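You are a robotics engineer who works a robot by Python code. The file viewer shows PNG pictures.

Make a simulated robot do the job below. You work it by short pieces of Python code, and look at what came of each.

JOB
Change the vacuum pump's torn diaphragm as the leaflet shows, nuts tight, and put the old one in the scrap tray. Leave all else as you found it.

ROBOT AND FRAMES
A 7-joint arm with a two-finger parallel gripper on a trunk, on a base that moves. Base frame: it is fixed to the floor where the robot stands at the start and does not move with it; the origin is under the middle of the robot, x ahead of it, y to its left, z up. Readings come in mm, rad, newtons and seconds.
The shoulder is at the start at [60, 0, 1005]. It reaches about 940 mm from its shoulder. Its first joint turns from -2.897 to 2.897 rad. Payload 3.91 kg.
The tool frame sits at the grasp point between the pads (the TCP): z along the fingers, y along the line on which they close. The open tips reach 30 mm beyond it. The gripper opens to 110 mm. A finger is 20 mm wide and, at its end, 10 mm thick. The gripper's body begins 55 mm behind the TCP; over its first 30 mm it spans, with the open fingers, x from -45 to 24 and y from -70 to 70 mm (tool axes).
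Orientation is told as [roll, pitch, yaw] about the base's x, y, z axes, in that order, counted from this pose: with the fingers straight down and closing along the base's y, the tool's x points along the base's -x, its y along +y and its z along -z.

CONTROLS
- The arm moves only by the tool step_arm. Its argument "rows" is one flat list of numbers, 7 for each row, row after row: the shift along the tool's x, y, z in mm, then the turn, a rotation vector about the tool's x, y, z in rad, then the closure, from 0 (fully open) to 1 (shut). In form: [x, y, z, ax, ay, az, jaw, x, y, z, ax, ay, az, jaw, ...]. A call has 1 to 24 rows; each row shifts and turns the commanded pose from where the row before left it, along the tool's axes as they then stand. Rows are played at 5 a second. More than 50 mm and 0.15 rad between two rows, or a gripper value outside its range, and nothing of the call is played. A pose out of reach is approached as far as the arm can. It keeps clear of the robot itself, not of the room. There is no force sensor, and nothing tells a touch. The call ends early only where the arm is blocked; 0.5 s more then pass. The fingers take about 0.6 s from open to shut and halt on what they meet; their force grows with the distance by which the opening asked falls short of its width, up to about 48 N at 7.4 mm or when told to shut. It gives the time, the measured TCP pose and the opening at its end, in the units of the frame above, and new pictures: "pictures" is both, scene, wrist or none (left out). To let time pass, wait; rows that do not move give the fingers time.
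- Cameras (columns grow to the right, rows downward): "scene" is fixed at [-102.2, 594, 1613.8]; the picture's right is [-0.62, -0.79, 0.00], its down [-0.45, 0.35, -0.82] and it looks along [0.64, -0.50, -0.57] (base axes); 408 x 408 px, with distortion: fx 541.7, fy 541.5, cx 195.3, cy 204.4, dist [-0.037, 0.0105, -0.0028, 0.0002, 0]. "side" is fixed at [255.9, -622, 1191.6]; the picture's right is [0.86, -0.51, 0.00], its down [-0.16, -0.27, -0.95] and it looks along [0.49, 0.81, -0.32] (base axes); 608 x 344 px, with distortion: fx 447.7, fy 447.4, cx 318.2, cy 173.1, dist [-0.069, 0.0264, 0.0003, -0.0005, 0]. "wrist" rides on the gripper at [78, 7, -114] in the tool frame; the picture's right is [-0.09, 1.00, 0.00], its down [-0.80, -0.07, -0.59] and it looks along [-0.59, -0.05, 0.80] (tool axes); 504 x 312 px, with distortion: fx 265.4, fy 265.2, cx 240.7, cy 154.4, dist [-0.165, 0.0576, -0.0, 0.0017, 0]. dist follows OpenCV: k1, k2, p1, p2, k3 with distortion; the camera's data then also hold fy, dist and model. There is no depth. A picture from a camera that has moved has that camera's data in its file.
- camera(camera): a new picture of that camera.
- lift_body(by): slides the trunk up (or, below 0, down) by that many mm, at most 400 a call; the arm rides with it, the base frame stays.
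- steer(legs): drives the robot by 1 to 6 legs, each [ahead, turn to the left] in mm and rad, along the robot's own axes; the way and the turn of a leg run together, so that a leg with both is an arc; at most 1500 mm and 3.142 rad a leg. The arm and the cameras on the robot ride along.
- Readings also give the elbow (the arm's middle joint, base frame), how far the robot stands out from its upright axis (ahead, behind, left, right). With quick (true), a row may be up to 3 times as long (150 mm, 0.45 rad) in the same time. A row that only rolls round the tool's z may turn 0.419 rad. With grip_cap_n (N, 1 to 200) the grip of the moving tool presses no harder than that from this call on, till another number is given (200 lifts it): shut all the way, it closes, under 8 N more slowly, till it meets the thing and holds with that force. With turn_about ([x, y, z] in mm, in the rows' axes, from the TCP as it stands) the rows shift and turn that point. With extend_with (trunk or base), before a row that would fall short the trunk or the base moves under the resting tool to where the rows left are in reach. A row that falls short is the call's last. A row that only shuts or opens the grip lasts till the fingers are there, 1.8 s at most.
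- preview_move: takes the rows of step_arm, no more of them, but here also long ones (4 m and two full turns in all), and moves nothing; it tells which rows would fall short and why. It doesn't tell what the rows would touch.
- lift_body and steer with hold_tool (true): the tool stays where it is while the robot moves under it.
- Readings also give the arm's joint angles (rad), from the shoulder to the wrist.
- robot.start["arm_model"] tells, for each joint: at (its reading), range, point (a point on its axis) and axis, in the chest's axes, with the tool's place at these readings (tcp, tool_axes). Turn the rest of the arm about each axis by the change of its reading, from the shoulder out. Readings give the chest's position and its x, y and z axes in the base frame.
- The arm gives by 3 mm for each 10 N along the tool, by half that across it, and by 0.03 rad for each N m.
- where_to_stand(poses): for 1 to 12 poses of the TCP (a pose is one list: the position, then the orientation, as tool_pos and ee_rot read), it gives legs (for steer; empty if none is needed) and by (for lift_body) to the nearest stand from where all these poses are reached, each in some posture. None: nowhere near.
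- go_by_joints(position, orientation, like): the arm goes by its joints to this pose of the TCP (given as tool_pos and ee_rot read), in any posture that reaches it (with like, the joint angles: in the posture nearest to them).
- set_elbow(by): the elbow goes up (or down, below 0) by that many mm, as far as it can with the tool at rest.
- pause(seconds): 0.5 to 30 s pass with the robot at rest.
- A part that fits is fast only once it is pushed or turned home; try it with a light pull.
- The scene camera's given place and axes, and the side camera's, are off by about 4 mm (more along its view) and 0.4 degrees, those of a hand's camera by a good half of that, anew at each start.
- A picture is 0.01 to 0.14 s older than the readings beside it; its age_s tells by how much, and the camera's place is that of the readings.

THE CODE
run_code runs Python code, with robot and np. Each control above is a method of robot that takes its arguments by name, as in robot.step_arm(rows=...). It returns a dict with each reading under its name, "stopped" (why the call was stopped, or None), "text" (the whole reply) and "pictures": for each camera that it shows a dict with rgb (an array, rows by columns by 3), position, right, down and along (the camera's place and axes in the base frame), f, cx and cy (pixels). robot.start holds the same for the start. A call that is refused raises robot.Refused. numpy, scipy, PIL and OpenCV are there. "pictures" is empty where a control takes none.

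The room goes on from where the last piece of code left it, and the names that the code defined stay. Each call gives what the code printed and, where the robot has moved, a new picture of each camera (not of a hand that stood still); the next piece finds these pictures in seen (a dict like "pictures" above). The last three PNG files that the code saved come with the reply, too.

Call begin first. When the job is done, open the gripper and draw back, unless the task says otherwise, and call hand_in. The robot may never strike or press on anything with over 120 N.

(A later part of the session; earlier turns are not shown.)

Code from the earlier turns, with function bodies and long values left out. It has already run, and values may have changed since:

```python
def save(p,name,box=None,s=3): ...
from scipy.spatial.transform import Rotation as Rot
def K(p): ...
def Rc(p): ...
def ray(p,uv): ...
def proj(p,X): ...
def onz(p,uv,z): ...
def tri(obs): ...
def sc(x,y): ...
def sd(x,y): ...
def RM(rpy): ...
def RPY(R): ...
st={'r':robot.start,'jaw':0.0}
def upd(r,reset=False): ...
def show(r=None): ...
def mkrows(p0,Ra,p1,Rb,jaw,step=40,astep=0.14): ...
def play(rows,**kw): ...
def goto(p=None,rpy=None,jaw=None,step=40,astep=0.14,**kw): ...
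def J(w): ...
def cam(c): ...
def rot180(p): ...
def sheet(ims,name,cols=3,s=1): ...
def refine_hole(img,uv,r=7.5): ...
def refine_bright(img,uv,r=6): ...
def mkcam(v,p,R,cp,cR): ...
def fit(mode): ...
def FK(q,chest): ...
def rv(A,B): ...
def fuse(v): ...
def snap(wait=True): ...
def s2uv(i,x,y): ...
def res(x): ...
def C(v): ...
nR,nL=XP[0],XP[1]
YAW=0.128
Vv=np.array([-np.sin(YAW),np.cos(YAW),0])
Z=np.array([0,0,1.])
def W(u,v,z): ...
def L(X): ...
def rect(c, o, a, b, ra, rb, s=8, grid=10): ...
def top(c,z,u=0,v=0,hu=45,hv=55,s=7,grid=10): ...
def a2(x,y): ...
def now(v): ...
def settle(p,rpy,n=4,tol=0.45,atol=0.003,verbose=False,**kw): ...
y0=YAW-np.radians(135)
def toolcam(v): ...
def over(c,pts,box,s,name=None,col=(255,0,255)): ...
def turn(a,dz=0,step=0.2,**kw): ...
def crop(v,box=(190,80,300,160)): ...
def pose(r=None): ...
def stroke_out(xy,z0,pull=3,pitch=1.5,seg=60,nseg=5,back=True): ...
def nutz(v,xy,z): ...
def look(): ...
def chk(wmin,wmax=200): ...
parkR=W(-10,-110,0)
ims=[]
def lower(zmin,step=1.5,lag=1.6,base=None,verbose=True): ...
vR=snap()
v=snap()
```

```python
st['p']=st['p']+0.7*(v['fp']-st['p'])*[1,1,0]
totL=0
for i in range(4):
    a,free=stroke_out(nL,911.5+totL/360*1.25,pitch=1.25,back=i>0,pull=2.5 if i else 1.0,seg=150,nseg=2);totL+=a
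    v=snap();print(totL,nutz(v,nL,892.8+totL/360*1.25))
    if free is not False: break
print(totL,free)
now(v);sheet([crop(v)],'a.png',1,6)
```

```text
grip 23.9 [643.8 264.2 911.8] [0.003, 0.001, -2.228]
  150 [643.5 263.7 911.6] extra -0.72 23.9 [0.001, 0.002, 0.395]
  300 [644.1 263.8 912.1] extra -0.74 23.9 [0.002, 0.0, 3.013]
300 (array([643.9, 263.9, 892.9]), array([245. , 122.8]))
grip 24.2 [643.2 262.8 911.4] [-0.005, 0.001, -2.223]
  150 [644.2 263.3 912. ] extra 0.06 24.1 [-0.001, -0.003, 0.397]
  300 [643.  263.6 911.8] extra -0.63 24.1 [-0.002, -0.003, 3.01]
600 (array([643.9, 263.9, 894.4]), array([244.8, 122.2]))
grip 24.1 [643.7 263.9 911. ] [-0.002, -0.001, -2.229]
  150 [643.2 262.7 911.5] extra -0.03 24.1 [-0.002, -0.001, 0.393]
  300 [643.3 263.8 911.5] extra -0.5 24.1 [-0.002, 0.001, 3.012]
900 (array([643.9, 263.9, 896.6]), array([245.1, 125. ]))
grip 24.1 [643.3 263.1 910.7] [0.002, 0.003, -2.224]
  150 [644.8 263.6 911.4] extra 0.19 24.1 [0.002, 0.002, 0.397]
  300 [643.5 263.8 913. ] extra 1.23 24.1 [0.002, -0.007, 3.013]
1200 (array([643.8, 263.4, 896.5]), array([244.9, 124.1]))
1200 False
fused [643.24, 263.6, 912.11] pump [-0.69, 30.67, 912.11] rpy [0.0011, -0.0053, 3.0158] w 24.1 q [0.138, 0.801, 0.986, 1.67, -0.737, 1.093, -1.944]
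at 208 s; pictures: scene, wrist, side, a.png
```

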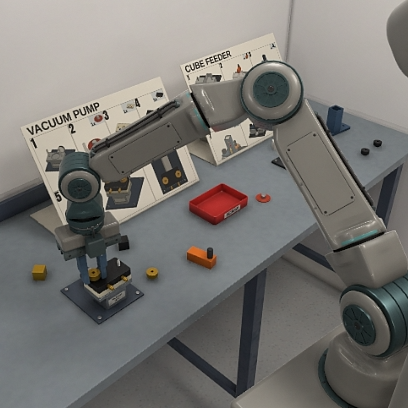

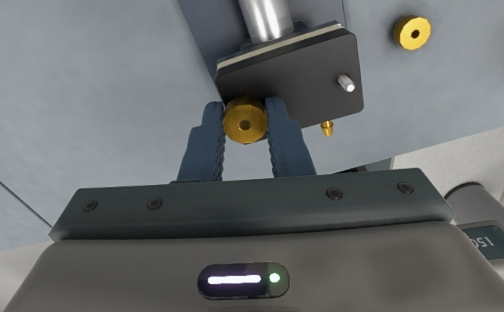

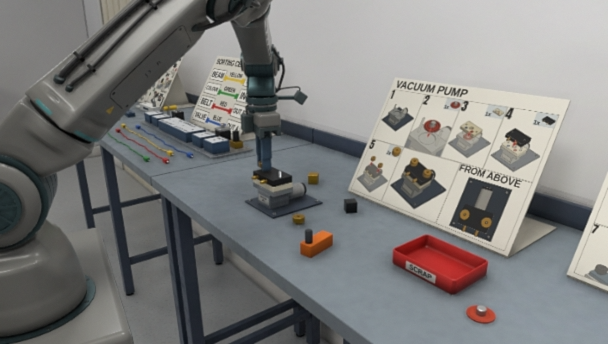

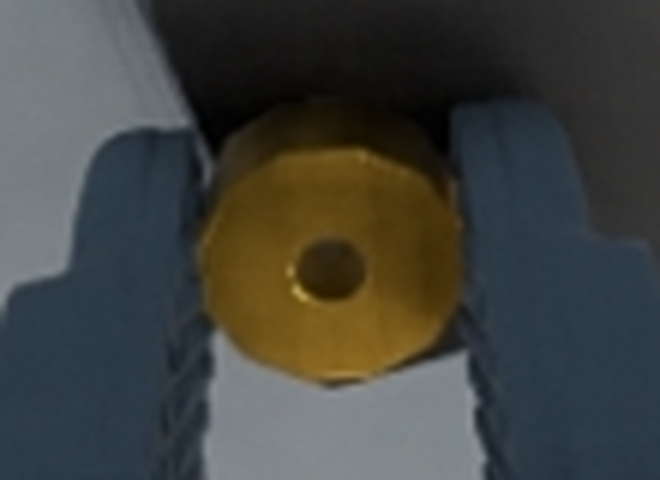

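```python
def rebase(k=1.0,rot=True):
    v=snap()
    st['p']=st['p']+k*(v['fp']-st['p'])
    if rot: st['R']=Rot.from_rotvec(0.5*k*Rot.from_matrix(v['fR']@st['R'].T).as_rotvec()).as_matrix()@st['R']
    return v
goto(jaw=J(42));v=snap();print('after opening: real-cmd',v['fp']-st['p'])
turn(-np.radians(300),0,0.35)
v=rebase();now(v)
v=settle([nL[0],nL[1],915],[0,0,y0],n=2)
goto(jaw=1.0);ims=[];look()
goto(st['p']+[0,0,2]);look()
for k in range(5):
    turn(np.radians(60),0.2,0.21);print(60*(k+1),pose(),st['r']['width'])
look()
sheet(ims,'a.png',3,4.5)
```

```text
after opening: real-cmd [-0.2 -0.1 -4.7]
fused [644.08, 263.53, 913.41] pump [0.14, 30.49, 913.41] rpy [-0.002, 0.0005, -2.2227] w 42.1 q [-0.681, 0.578, -0.23, 1.67, 0.162, 0.913, 2.611]
fused [644.54, 261.91, 915.19] pump [0.39, 28.83, 915.19] rpy [-0.0018, -0.0007, -2.2302] w 42.1 q [-0.682, 0.576, -0.234, 1.67, 0.162, 0.916, 2.616]
cmd [643.9 263.9 915. ] pos [643.6 263.4 914.6] w 24.3 hole [244.55, 121.57] rpy [-0.0003, -0.0005, -2.229]
cmd [643.9 263.9 917. ] pos [643.6 263.4 915. ] w 24.3 hole [244.58, 121.52] rpy [-0.0002, 0.0002, -2.229]
60 [643.5 263.1 914.8] 24.3
120 [644.1 263.2 915.8] 24.3
180 [644.1 263.9 916.1] 24.3
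240 [643.6 263.8 916.1] 24.3
300 [643.8 263.6 916.9] 24.3
cmd [643.9 263.9 918. ] pos [643.8 263.8 917.1] w 24.3 hole [244.97, 121.91] rpy [-0.0005, -0.0059, 3.0098]
at 226 s; pictures: scene, wrist, side, a.png
```

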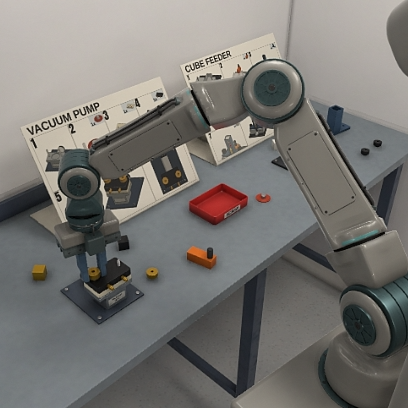

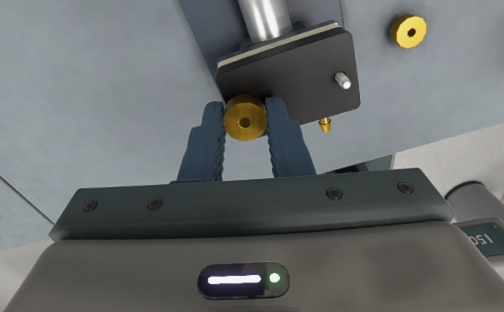

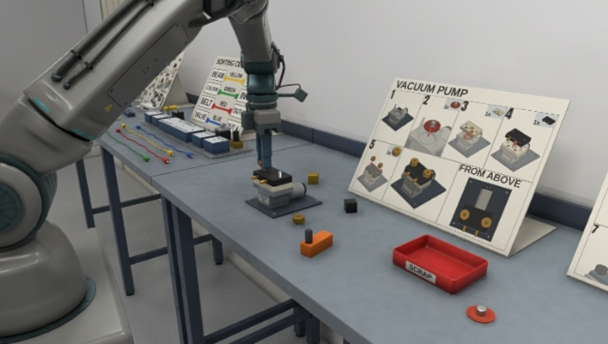

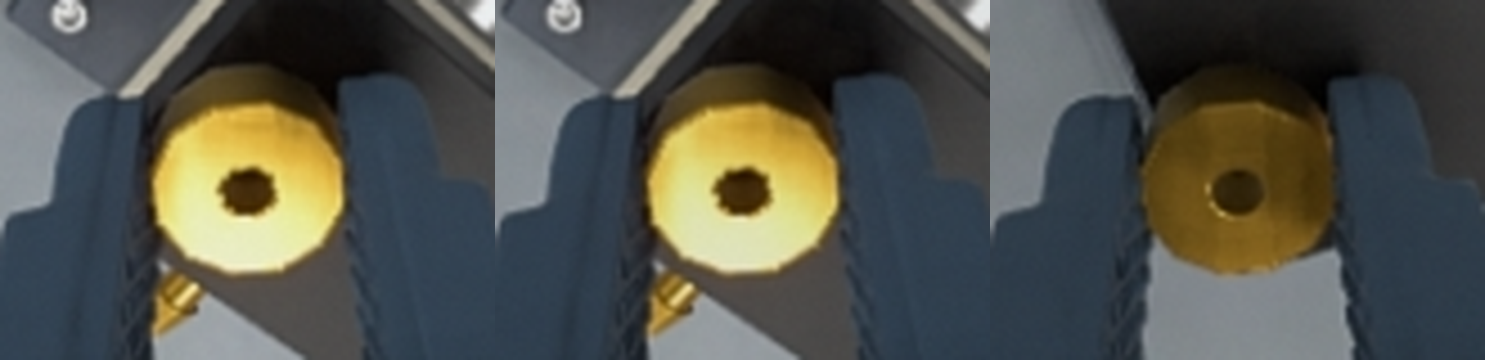

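```python
ims=[];h0=121.9
for k in range(9):
    goto(st['p']+[0,0,1.5]);v=look()
    if abs(refine_hole(v['rgb'],(245,122))[1]-h0)>0.6 or st['p'][2]-v['fp'][2]>2.6: break
sheet(ims,'a.png',3,4.5)
```

```text
cmd [643.9 263.9 919.5] pos [643.7 263.1 918.5] w 24.3 hole [244.99, 121.84] rpy [-0.001, -0.004, 3.0097]
cmd [643.9 263.9 921. ] pos [643.6 262.7 919.5] w 24.3 hole [244.96, 121.83] rpy [0.001, -0.0042, 3.0043]
cmd [643.9 263.9 922.5] pos [644.1 263.  920.6] w 24.3 hole [245.02, 121.87] rpy [-0.0003, 0.0034, 3.0032]
cmd [643.9 263.9 924. ] pos [643.  263.8 923. ] w 24.3 hole [244.98, 121.88] rpy [0.0012, 0.0036, 3.0045]
cmd [643.9 263.9 925.5] pos [643.6 262.6 924.9] w 24.3 hole [245.06, 121.93] rpy [0.0021, 0.0039, 3.0047]
cmd [643.9 263.9 927. ] pos [644.3 262.6 925.7] w 24.3 hole [244.97, 121.98] rpy [0.0027, 0.0035, 3.0049]
cmd [643.9 263.9 928.5] pos [644.  263.2 928. ] w 24.3 hole [244.85, 121.98] rpy [0.0032, 0.0047, 3.0045]
cmd [643.9 263.9 930. ] pos [643.8 262.5 929.1] w 24.3 hole [244.82, 121.96] rpy [0.0031, 0.0036, 3.0047]
cmd [643.9 263.9 931.5] pos [644.3 263.3 929.3] w 24.3 hole [244.78, 121.97] rpy [0.0028, 0.004, 3.004]
at 235 s; pictures: scene, wrist, side, a.png
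```

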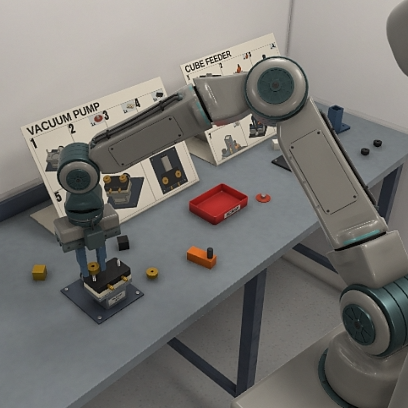

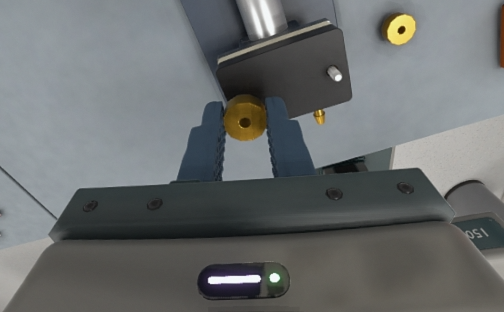

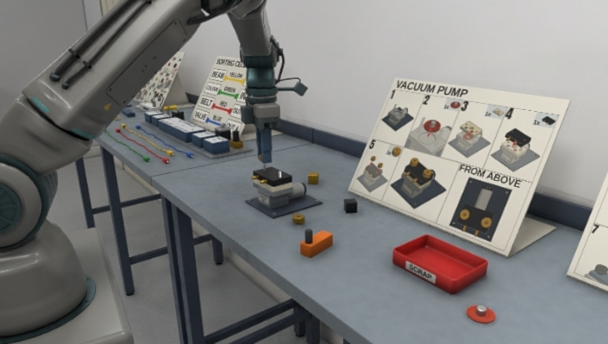

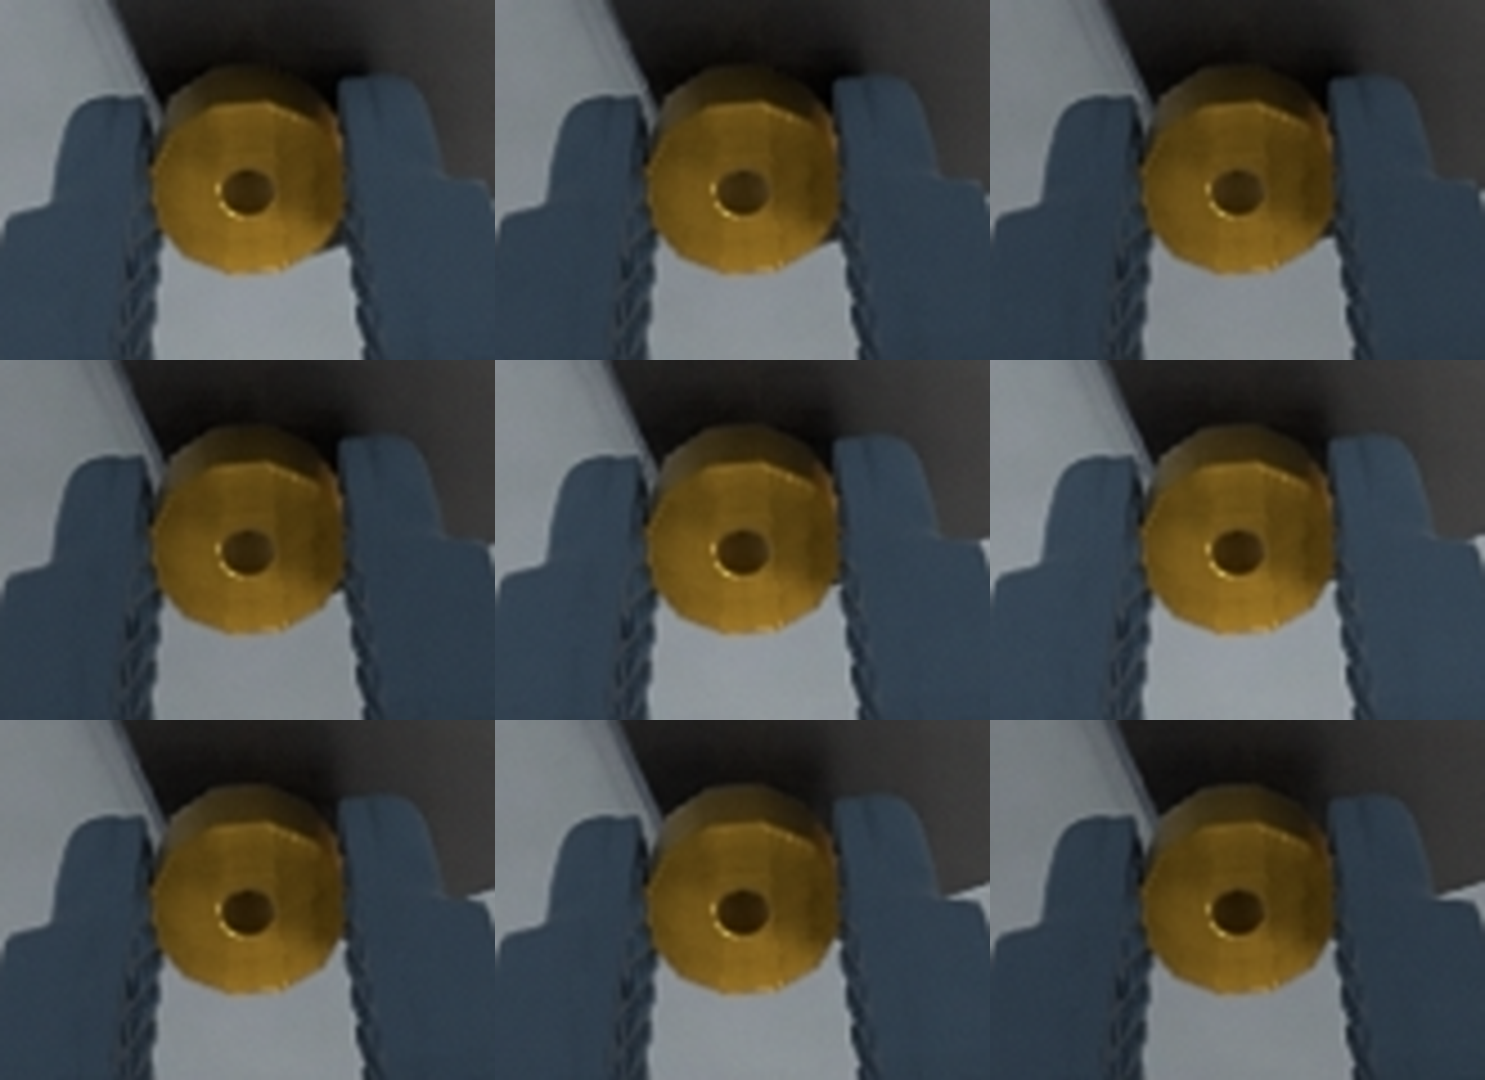

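```python
goto(st['p']+[0,0,12],step=8);chk(22)
parkL=W(-65,-120,0)
goto(parkL+[0,0,943],[0,0,YAW],astep=0.14);chk(22)
goto(parkL+[0,0,850]);chk(22)
v=rebase();now(v)
goto(parkL+[0,0,839],step=5);print(pose())
lower(826)
goto(st['p']+[0,0,1.5]);goto(jaw=J(42));goto(st['p']+[0,0,25],step=10)
vL=snap();print(onz(C(vL),refine_hole(vL['rgb'],proj(C(vL),parkL+[0,0,815])[0]),815))
goto(parkL+[0,0,945])
goto(W(-15,0,935),jaw=0.0);H=[snap()]
goto(W(25,0,935));H.append(snap())
goto(W(-35,0,925),[0,-0.5,YAW]);H.append(snap())
sheet([crop(h,(150,10,340,160)) for h in H]+[crop(vL,(150,10,340,160))],'a.png',2,4)
```

```text
fused [597.78, 106.76, 849.21] pump [-65.79, -119.09, 849.21] rpy [-0.0046, -0.0032, 0.1203] w 24.3 q [0.017, 0.496, 0.323, 2.086, -0.279, 0.597, 0.38]
[599.  104.1 839.3]
  cmdz 837.5 [599.3 104.6 837.6] lag -0.21 24.3 [-0.006, -0.002, 0.118]
  cmdz 836.0 [599.7 104.2 836.2] lag -0.08 24.3 [-0.004, -0.002, 0.118]
  cmdz 834.5 [599.6 104.5 834.6] lag -0.16 24.3 [-0.004, -0.002, 0.118]
  cmdz 833.0 [599.1 104.6 833.5] lag 0.19 24.3 [-0.004, -0.002, 0.118]
  cmdz 831.5 [599.1 104.7 833.3] lag 1.56 24.3 [-0.004, -0.006, 0.121]
  cmdz 830.0 [599.3 104.6 833.4] lag 3.12 24.3 [-0.005, -0.003, 0.118]
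[599.1 104.4 815. ]
at 254 s; pictures: scene, wrist, side, a.png
```

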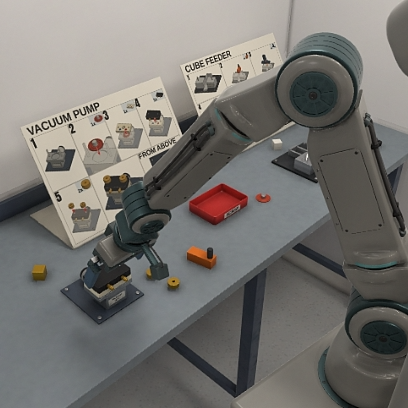

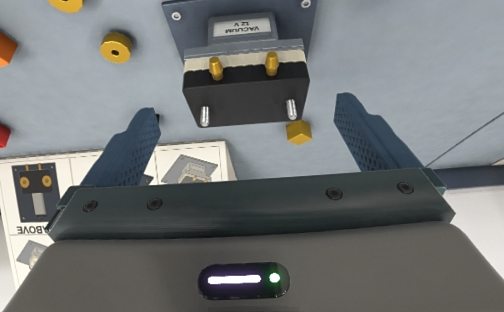

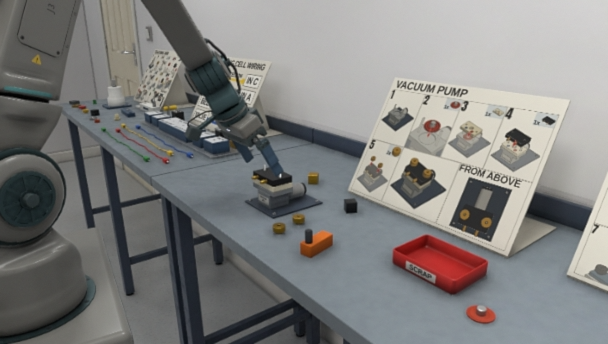

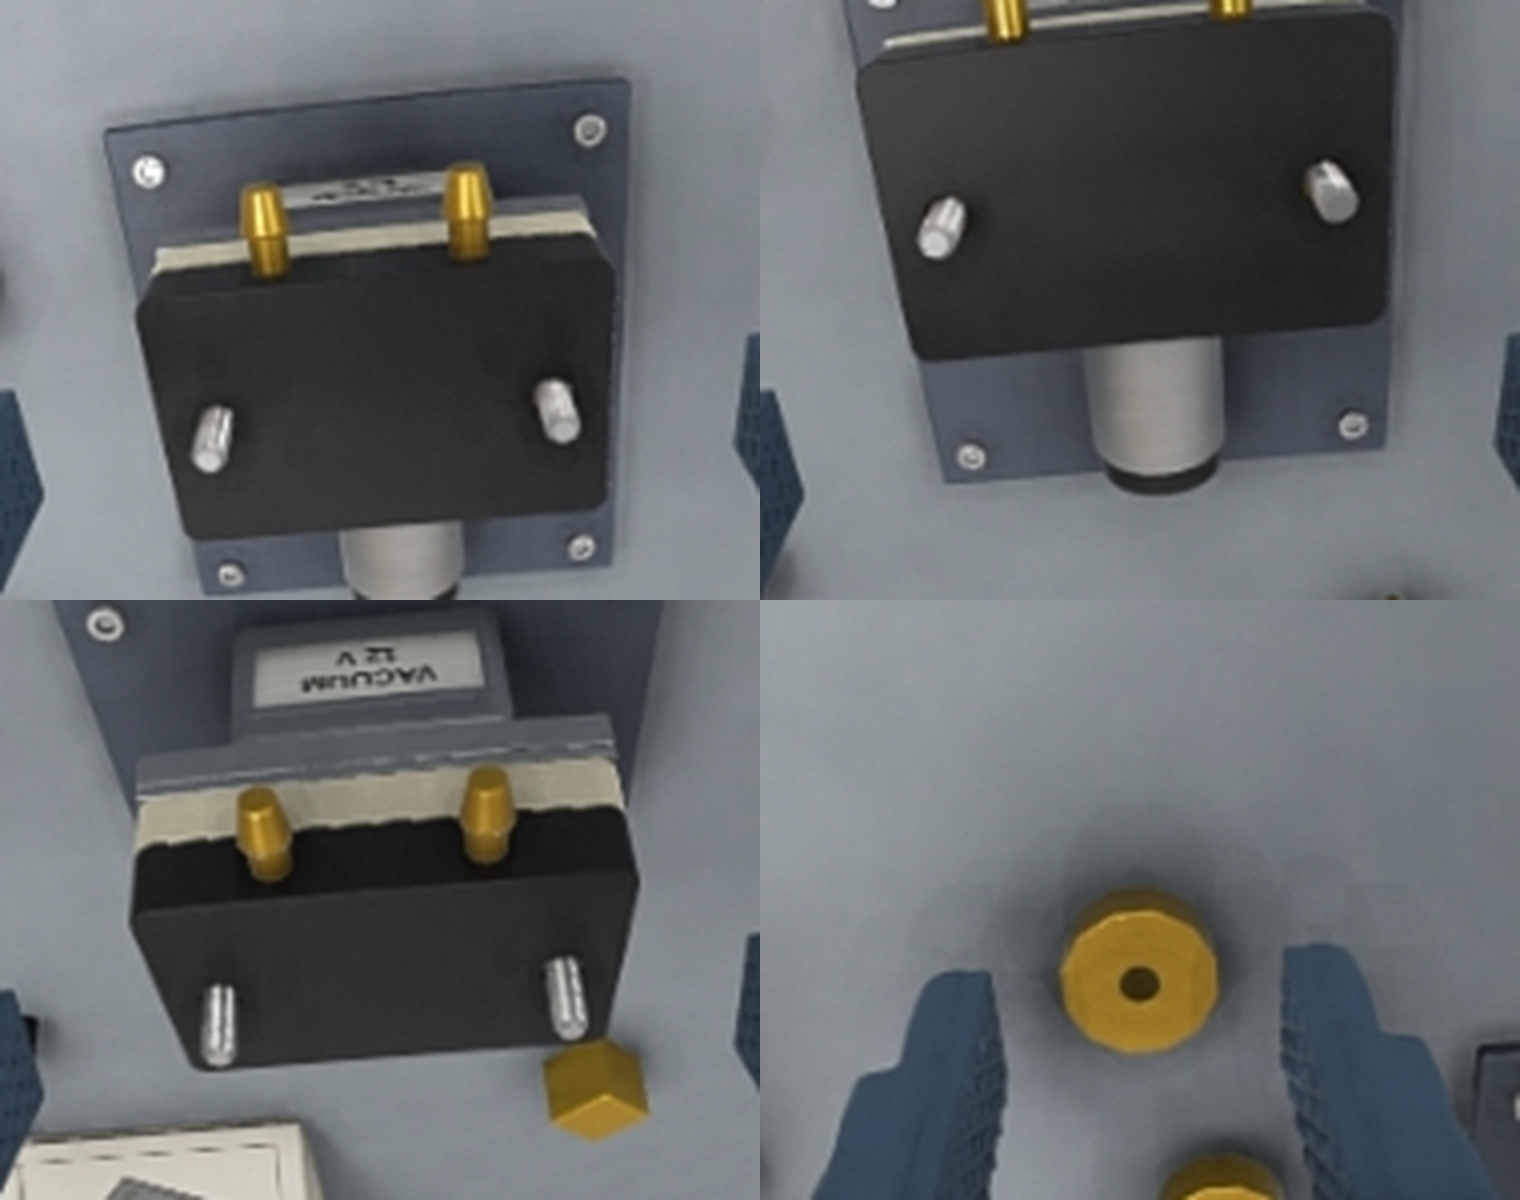

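```python
def cc(k,x,y): return np.array([150+(x-k%2*760+.5)/4-.5,10+(y-k//2*600+.5)/4-.5])
for n,pts in (('R',[(208,461),(935,245),(219,1056)]),('L',[(563,431),(1337,207),(571,1029)])):
    X,e=tri([(C(H[k]),cc(k,*pts[k])) for k in range(3)]);print(n,X,L(X),e)
goto(W(-5,0,935),[0,0,YAW],jaw=J(100))
v=settle(W(0,0,905),[0,0,YAW],n=3,step=15)
v=settle(W(0,0,896),[0,0,YAW],n=2,step=5,tol=0.7)
a=top(C(v),877.5,hv=60)
goto(jaw=1.0);v=snap();now(v);vh0=v
sheet([a,top(C(v),877.5,hv=60)],'a.png',2,0.9)
```

```text
R [652.9 202.4 889.2] [  1.1 -31.3 889.2] [array([ 0.5, -0.2]), array([-0. ,  0.1]), array([-0.5,  0.1])]
L [644.8 264.1 889.5] [  0.9  30.9 889.5] [array([ 0.4, -0.2]), array([0. , 0.1]), array([-0.4,  0.1])]
fused [647.87, 233.07, 905.17] pump [0.02, -0.2, 905.17] rpy [-0.0, 0.0018, 0.1297] w 99.7 q [-0.168, 0.586, 0.398, 1.721, -0.278, 0.892, 0.553]
fused [648.4, 233.47, 895.88] pump [0.59, 0.13, 895.88] rpy [0.0002, 0.0021, 0.122] w 99.7 q [-0.175, 0.602, 0.389, 1.724, -0.283, 0.873, 0.565]
fused [648.62, 233.48, 895.27] pump [0.81, 0.11, 895.27] rpy [-0.0056, -0.0045, 0.1209] w 82.7 q [-0.182, 0.6, 0.384, 1.726, -0.29, 0.869, 0.572]
at 263 s; pictures: scene, wrist, side, a.png
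```

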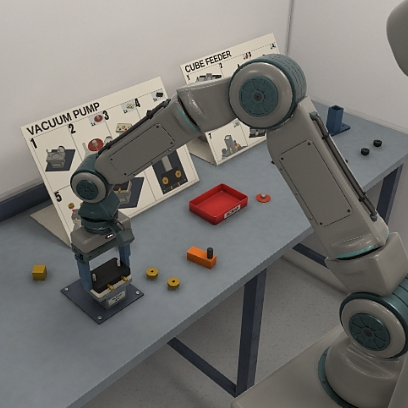

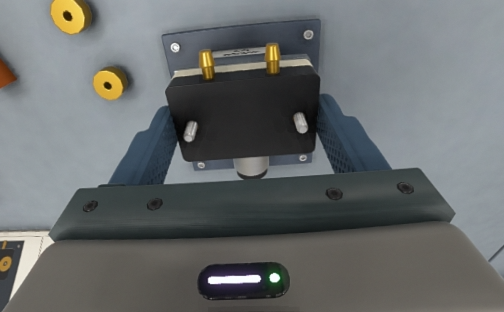

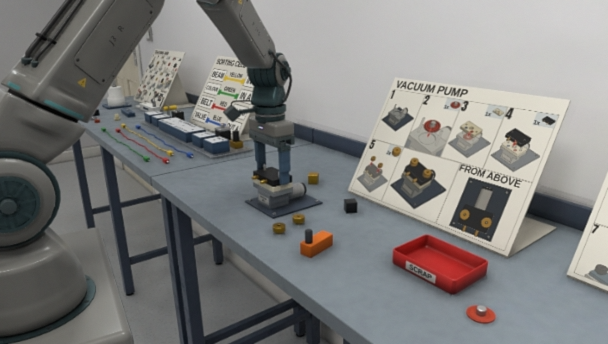

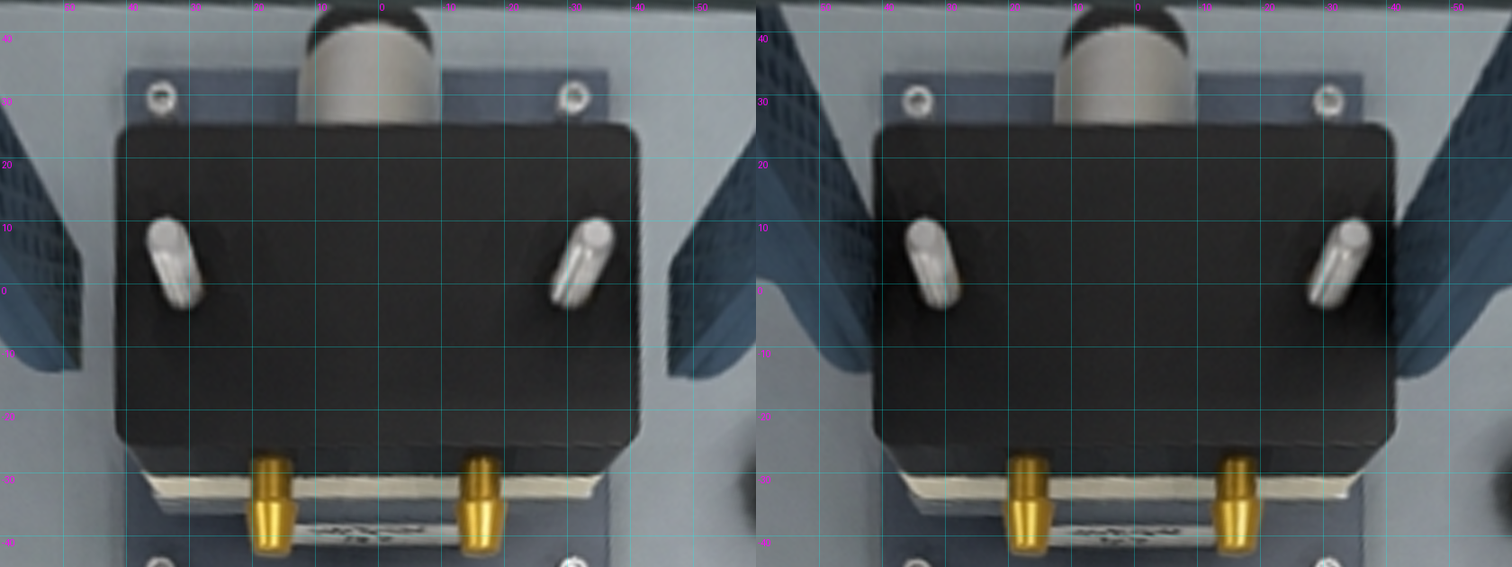

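```python
ims=[crop(v,(150,30,340,180))]
for k in range(11):
    goto(st['p']+[0,0,3]);p=pose();print(st['p'][2].round(1),L(p),st['r']['width'],st['r']['ee_rot'])
    if k in(1,4,7,10): v=snap();ims.append(crop(v,(150,30,340,180)))
    if st['p'][2]-p[2]>3 or st['r']['width']<80: break
sheet(ims,'a.png',3,2.7)
```

```text
899.0 [ -0.5   0.5 899. ] 82.7 [-0.005, -0.005, 0.121]
902.0 [  0.1  -0.2 901.8] 82.7 [-0.005, -0.004, 0.121]
905.0 [  0.3  -0.5 904.7] 82.7 [-0.005, -0.004, 0.121]
908.0 [  0.8   0.1 907.8] 82.7 [-0.005, -0.004, 0.121]
911.0 [  0.5  -0.2 910.5] 82.7 [-0.005, -0.004, 0.121]
914.0 [  0.3  -0.7 913.4] 82.7 [-0.005, -0.004, 0.121]
917.0 [  0.3  -0.4 916.6] 82.7 [-0.005, -0.004, 0.121]
920.0 [ -0.2   0.5 920. ] 82.7 [-0.005, -0.004, 0.121]
923.0 [ -0.3  -0.5 922.3] 82.7 [-0.005, -0.004, 0.121]
926.0 [  0.3  -0.3 925.9] 82.7 [-0.005, -0.004, 0.121]
929.0 [ -0.1   1.  929.4] 82.7 [-0.005, -0.004, 0.121]
at 271 s; pictures: scene, wrist, side, a.png
```

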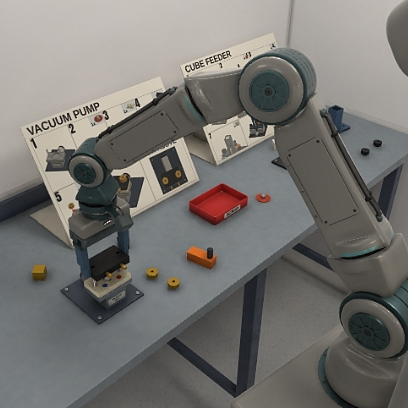

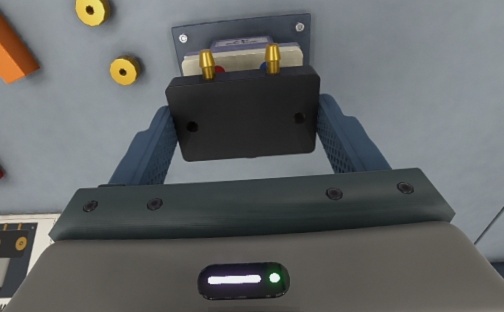

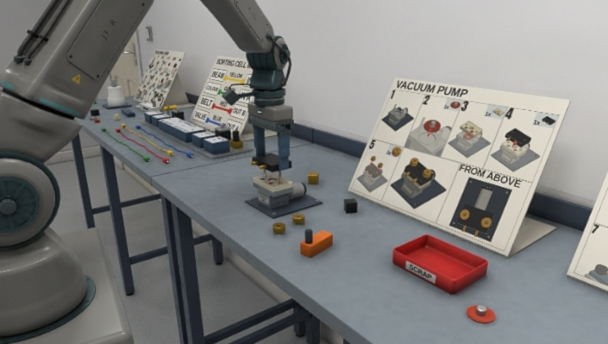

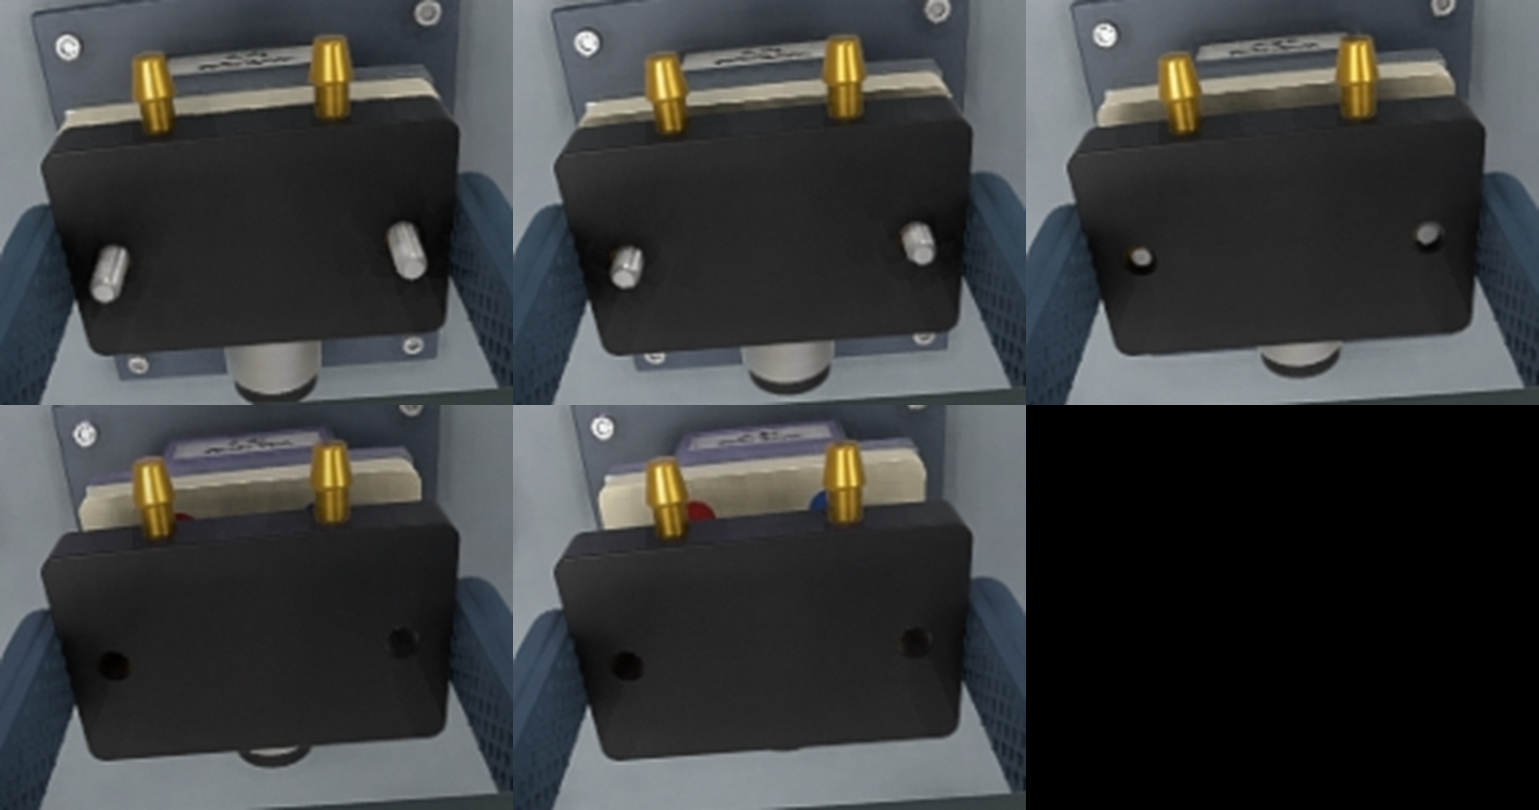

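```python
vhead_ref=v
parkH=W(-60,155,0)
goto(st['p']+[0,0,10]);chk(80)
goto(parkH+[0,0,939],step=25);chk(80)
goto(parkH+[0,0,850],step=25);chk(80)
v=rebase();now(v)
goto(parkH+[0,0,839],step=5);print(pose())
lower(826)
v=snap();now(v);vh1=v
goto(st['p']+[0,0,1.5]);goto(jaw=J(102));goto(st['p']+[0,0,25],step=10)
vH=snap()
goto(parkH+[0,0,945])
goto(W(0,0,925));H=[snap()]
goto(W(-35,0,915),[0,-0.5,YAW]);H.append(snap())
sheet([crop(h,(150,10,340,160)) for h in H+[vh1,vH]],'a.png',2,4)
sheet([top(C(H[0]),863),rect(C(H[1]),W(-26,0,0),Vv,Z,(55,-55),(900,810),7,5)],'b.png',2)
```

```text
fused [570.15, 378.54, 848.42] pump [-58.5, 154.0, 848.42] rpy [0.0047, -0.004, 0.1202] w 82.7 q [-0.499, 0.719, 0.38, 1.676, -0.342, 0.808, 0.911]
[568.1 379.4 839.8]
  cmdz 837.5 [568.1 379.8 837.8] lag -0.51 82.7 [0.005, -0.003, 0.121]
  cmdz 836.0 [567.7 380.4 837.7] lag 0.87 82.7 [0.005, -0.005, 0.121]
  cmdz 834.5 [568.2 380.7 836.3] lag 0.94 82.7 [0.005, -0.003, 0.121]
  cmdz 833.0 [568.6 379.6 833.8] lag -0.04 82.7 [0.005, -0.003, 0.121]
  cmdz 831.5 [569.4 379.9 833.1] lag 0.76 82.7 [0.003, -0.003, 0.121]
  cmdz 830.0 [568.7 380.1 832.7] lag 1.91 82.7 [0.003, -0.004, 0.122]
fused [568.87, 380.45, 832.44] pump [-59.52, 156.06, 832.44] rpy [-0.0037, -0.0032, 0.1208] w 82.7 q [-0.517, 0.747, 0.363, 1.676, -0.356, 0.785, 0.925]
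at 287 s; pictures: scene, wrist, side, a.png, b.png
```

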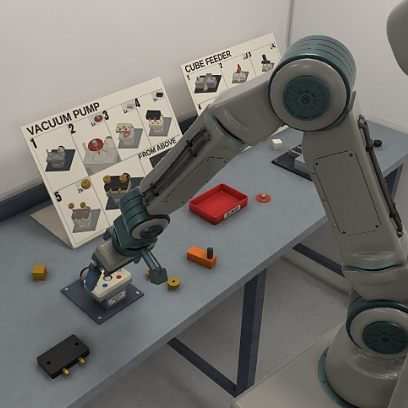

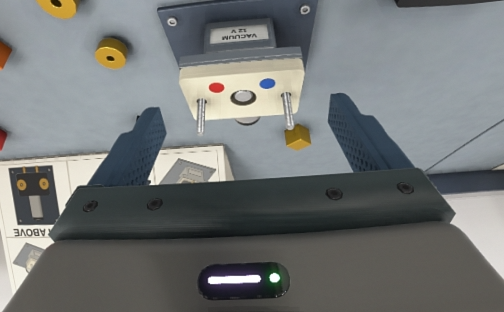

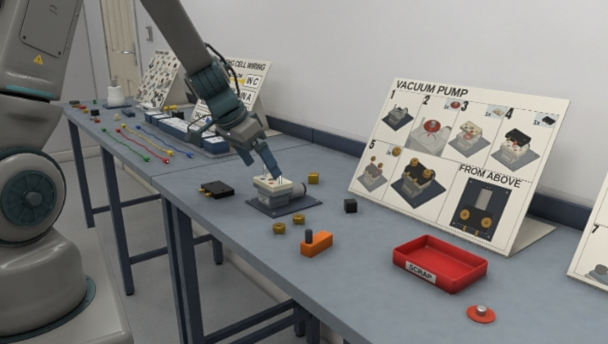

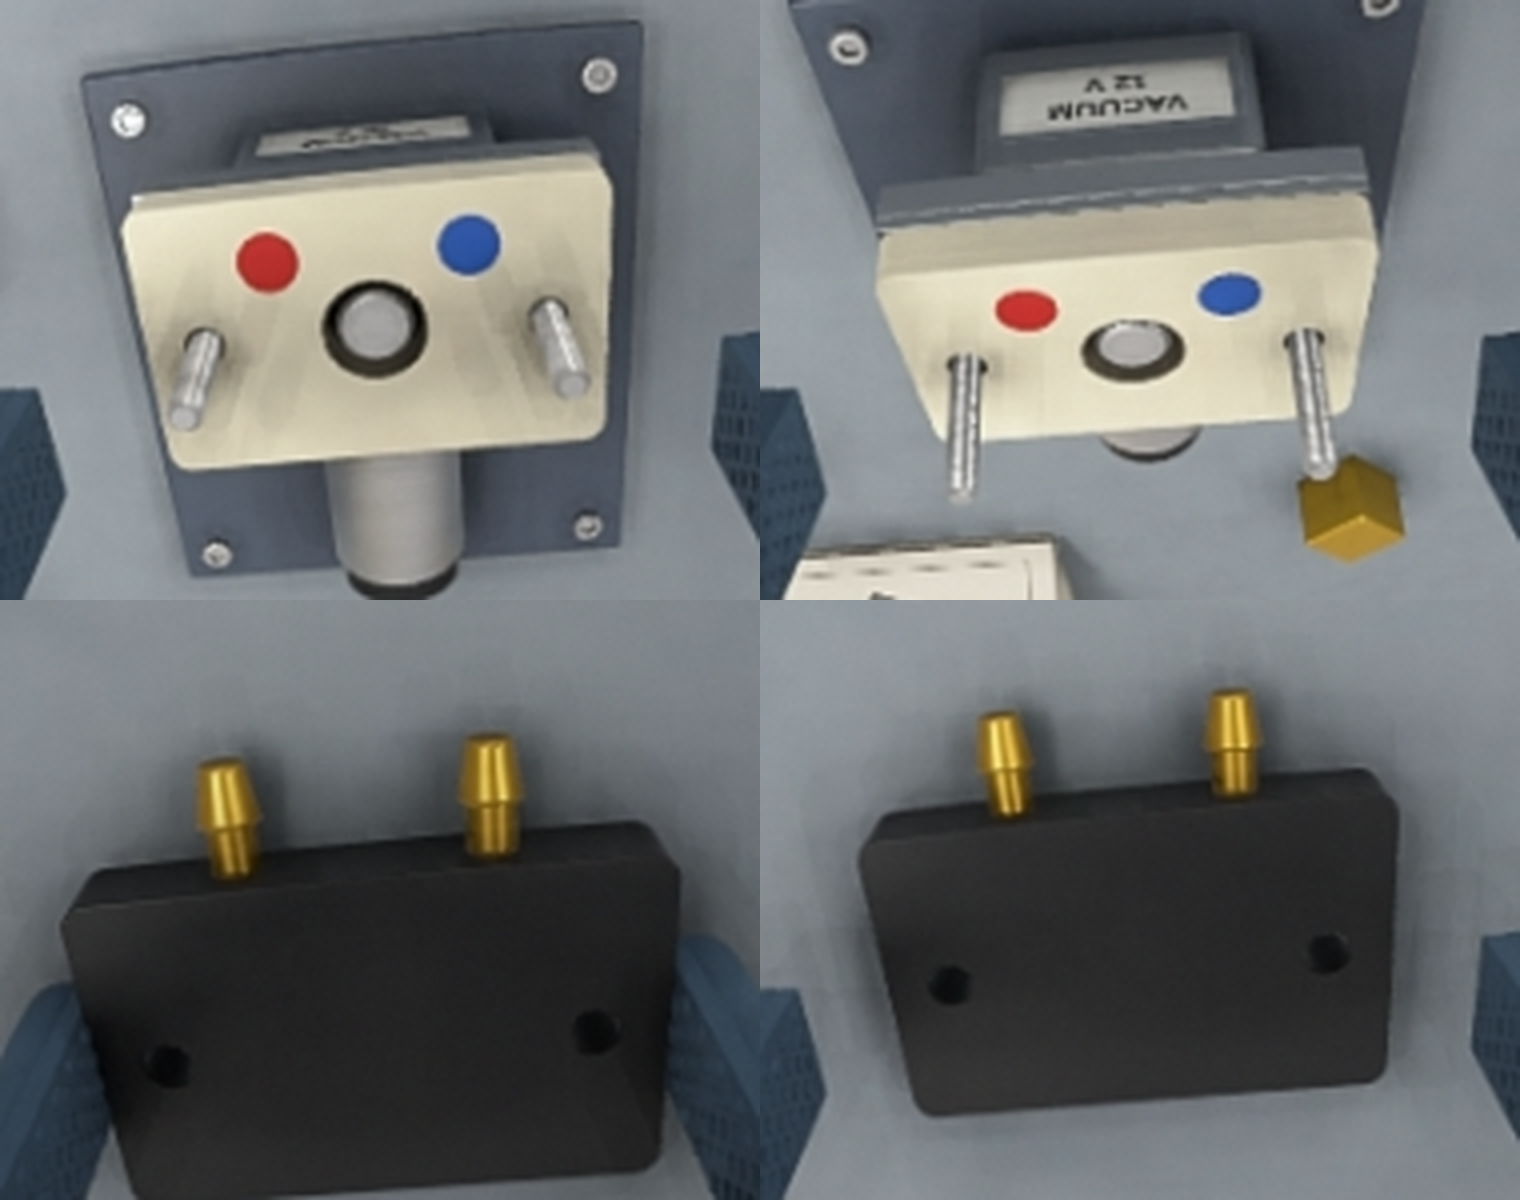

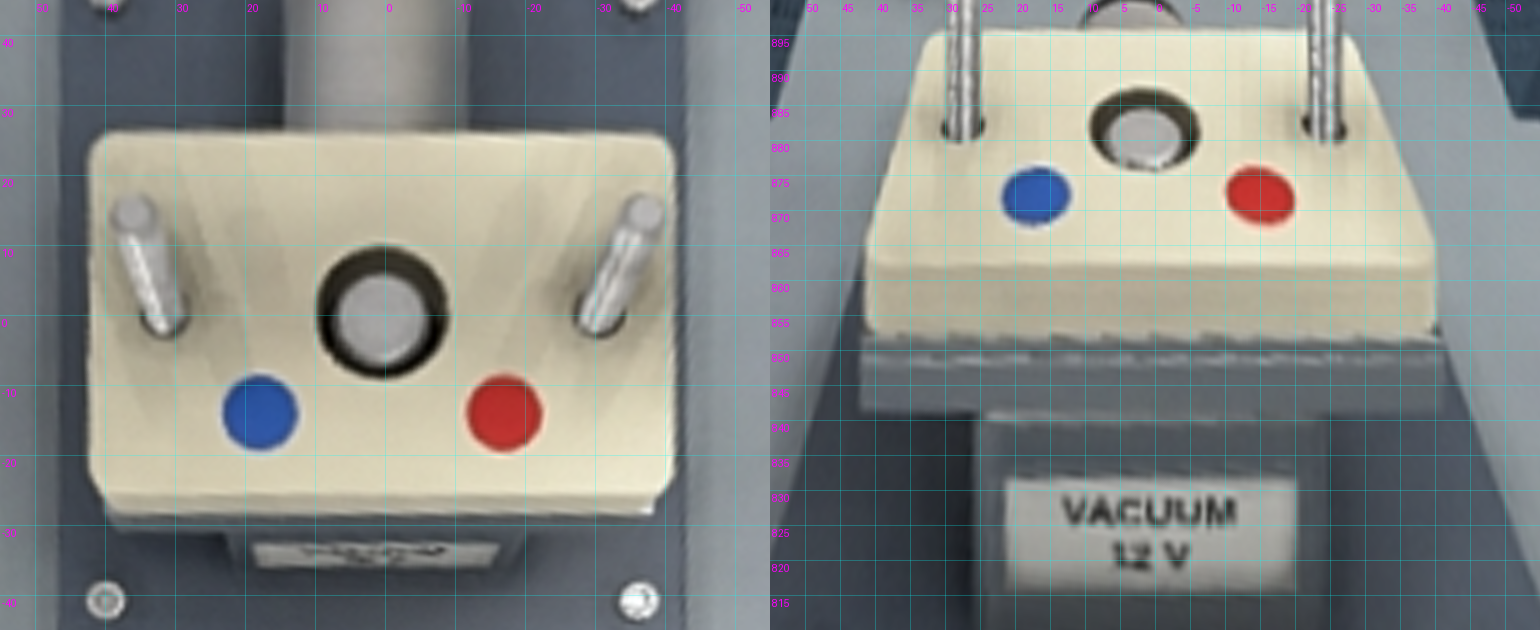

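```python
goto(W(-5,0,925),[0,0,YAW],jaw=J(100))
v=settle(W(0,0,895),[0,0,YAW],n=3,step=15)
v=settle(W(0,0,884.3),[0,0,YAW],n=2,step=5,tol=0.7)
a=top(C(v),862.5,hv=60)
goto(jaw=1.0);v=snap();now(v);vp0=v
ims=[crop(v,(150,30,340,180))]
for k in range(2):
    goto(st['p']+[0,0,2.5]);p=pose();print(st['p'][2].round(1),L(p),st['r']['width'],st['r']['ee_rot'])
v=snap();ims.append(crop(v,(150,30,340,180)))
sheet(ims,'b.png',2,4)
sheet([a,top(C(vp0),862.5,hv=60)],'a.png',2,0.9)
```

```text
fused [647.95, 233.02, 895.04] pump [0.09, -0.27, 895.04] rpy [0.0027, 0.0018, 0.127] w 100.1 q [-0.182, 0.6, 0.379, 1.728, -0.272, 0.867, 0.55]
fused [647.65, 232.62, 884.61] pump [-0.26, -0.62, 884.61] rpy [-0.0035, -0.0035, 0.127] w 100.1 q [-0.176, 0.616, 0.389, 1.738, -0.304, 0.845, 0.578]
fused [647.82, 232.84, 884.49] pump [-0.06, -0.42, 884.49] rpy [-0.0029, -0.0041, 0.127] w 82.7 q [-0.176, 0.616, 0.389, 1.738, -0.304, 0.843, 0.578]
886.8 [ -0.2   0.1 887. ] 82.7 [-0.003, -0.003, 0.128]
889.3 [ -1.   -0.6 890.1] 82.7 [-0.003, -0.003, 0.128]
at 297 s; pictures: scene, wrist, side, b.png, a.png
```

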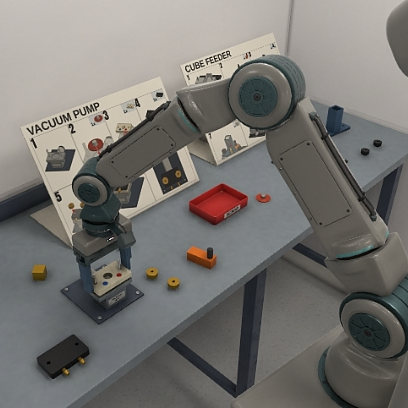

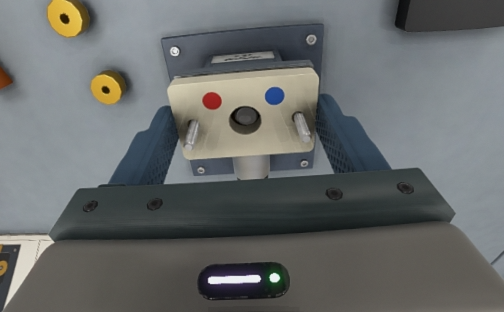

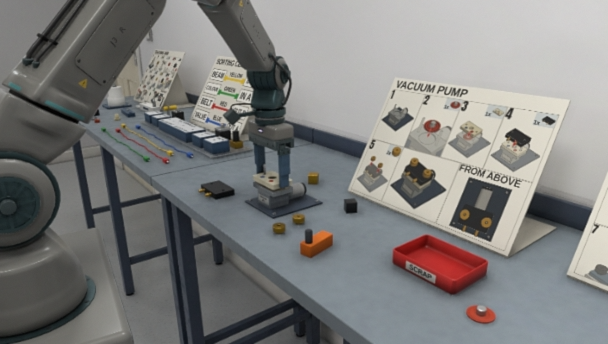

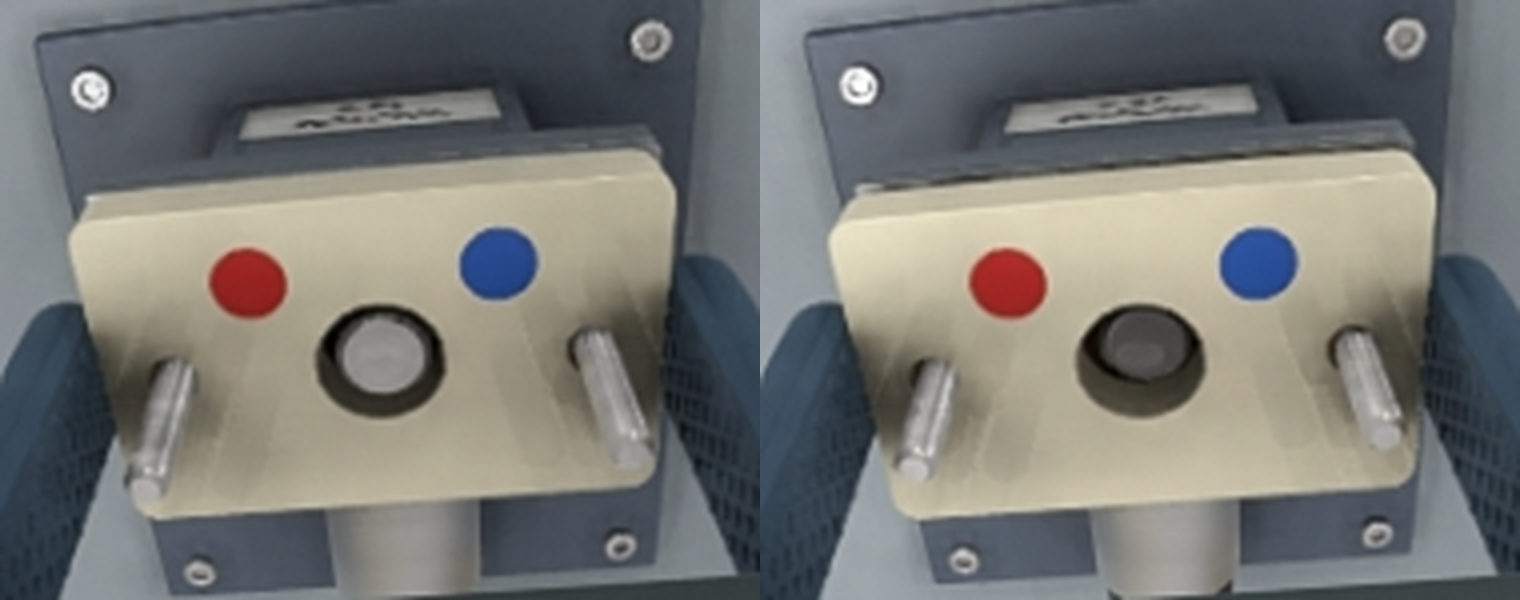

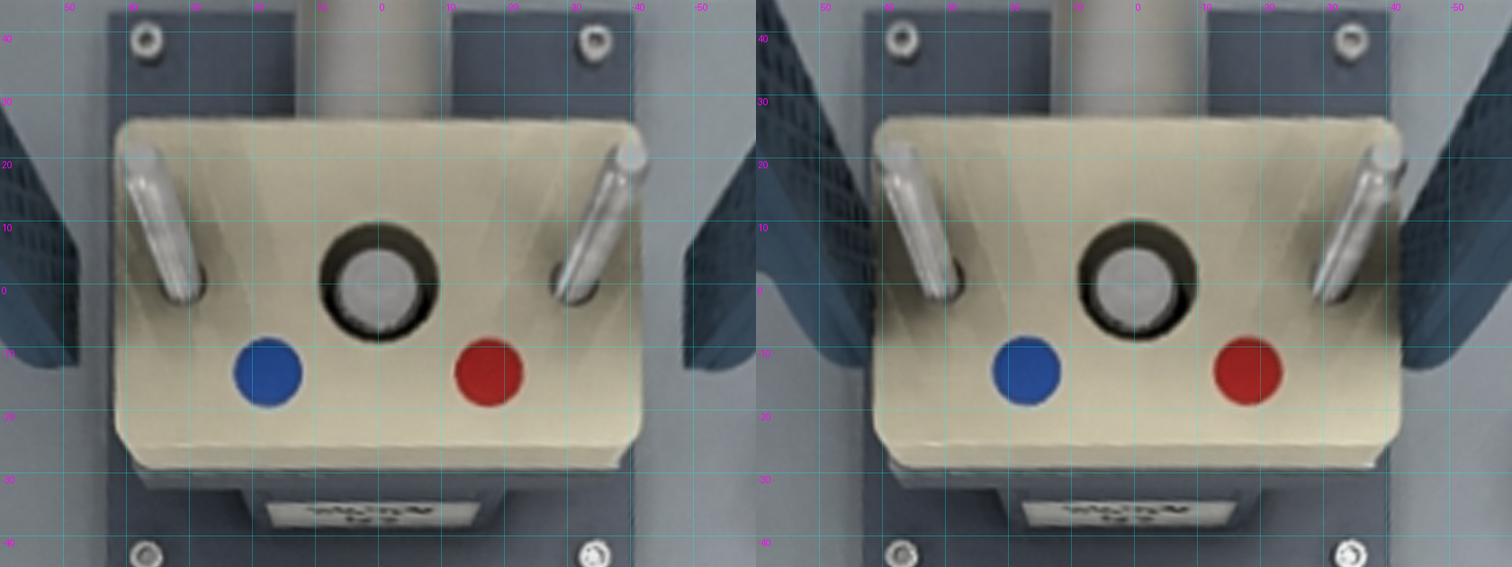

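```python
ims=[];PREF=[]
for k in range(13):
    goto(st['p']+[0,0,3]);p=pose();print(st['p'][2].round(1),L(p),st['r']['width'],st['r']['ee_rot'])
    if k in(3,6,7,9,11,12): v=snap();PREF.append(v);ims.append(crop(v,(150,10,340,180)))
    if st['p'][2]-p[2]>3 or st['r']['width']<80: break
sheet(ims,'a.png',3,2.7)
```

```text
892.3 [ -0.5  -0.5 892.2] 82.7 [-0.003, -0.003, 0.128]
895.3 [ -1.6  -1.2 895.3] 82.7 [-0.003, -0.003, 0.128]
898.3 [ -1.4  -0.3 898. ] 82.7 [-0.003, -0.005, 0.128]
901.3 [ -1.9  -0.3 901. ] 82.7 [-0.003, -0.007, 0.128]
904.3 [ -1.2   0.  905.1] 82.7 [-0.001, -0.005, 0.127]
907.3 [ -1.1  -0.8 908.4] 82.7 [-0.003, -0.004, 0.128]
910.3 [ -1.5  -0.5 911.1] 82.7 [-0.003, -0.004, 0.128]
913.3 [ -1.4  -0.6 914.1] 82.7 [-0.003, -0.004, 0.128]
916.3 [ -1.5  -0.1 917.3] 82.7 [-0.003, -0.004, 0.128]
919.3 [ -0.8  -0.1 921.4] 82.7 [-0.003, -0.004, 0.127]
922.3 [ -2.1  -2.1 923.9] 82.7 [-0.003, -0.004, 0.127]
925.3 [ -0.9  -0.9 926.8] 82.7 [-0.003, -0.004, 0.127]
928.3 [ -1.6   0.3 929.6] 82.7 [-0.003, -0.004, 0.127]
at 307 s; pictures: scene, wrist, side, a.png
```

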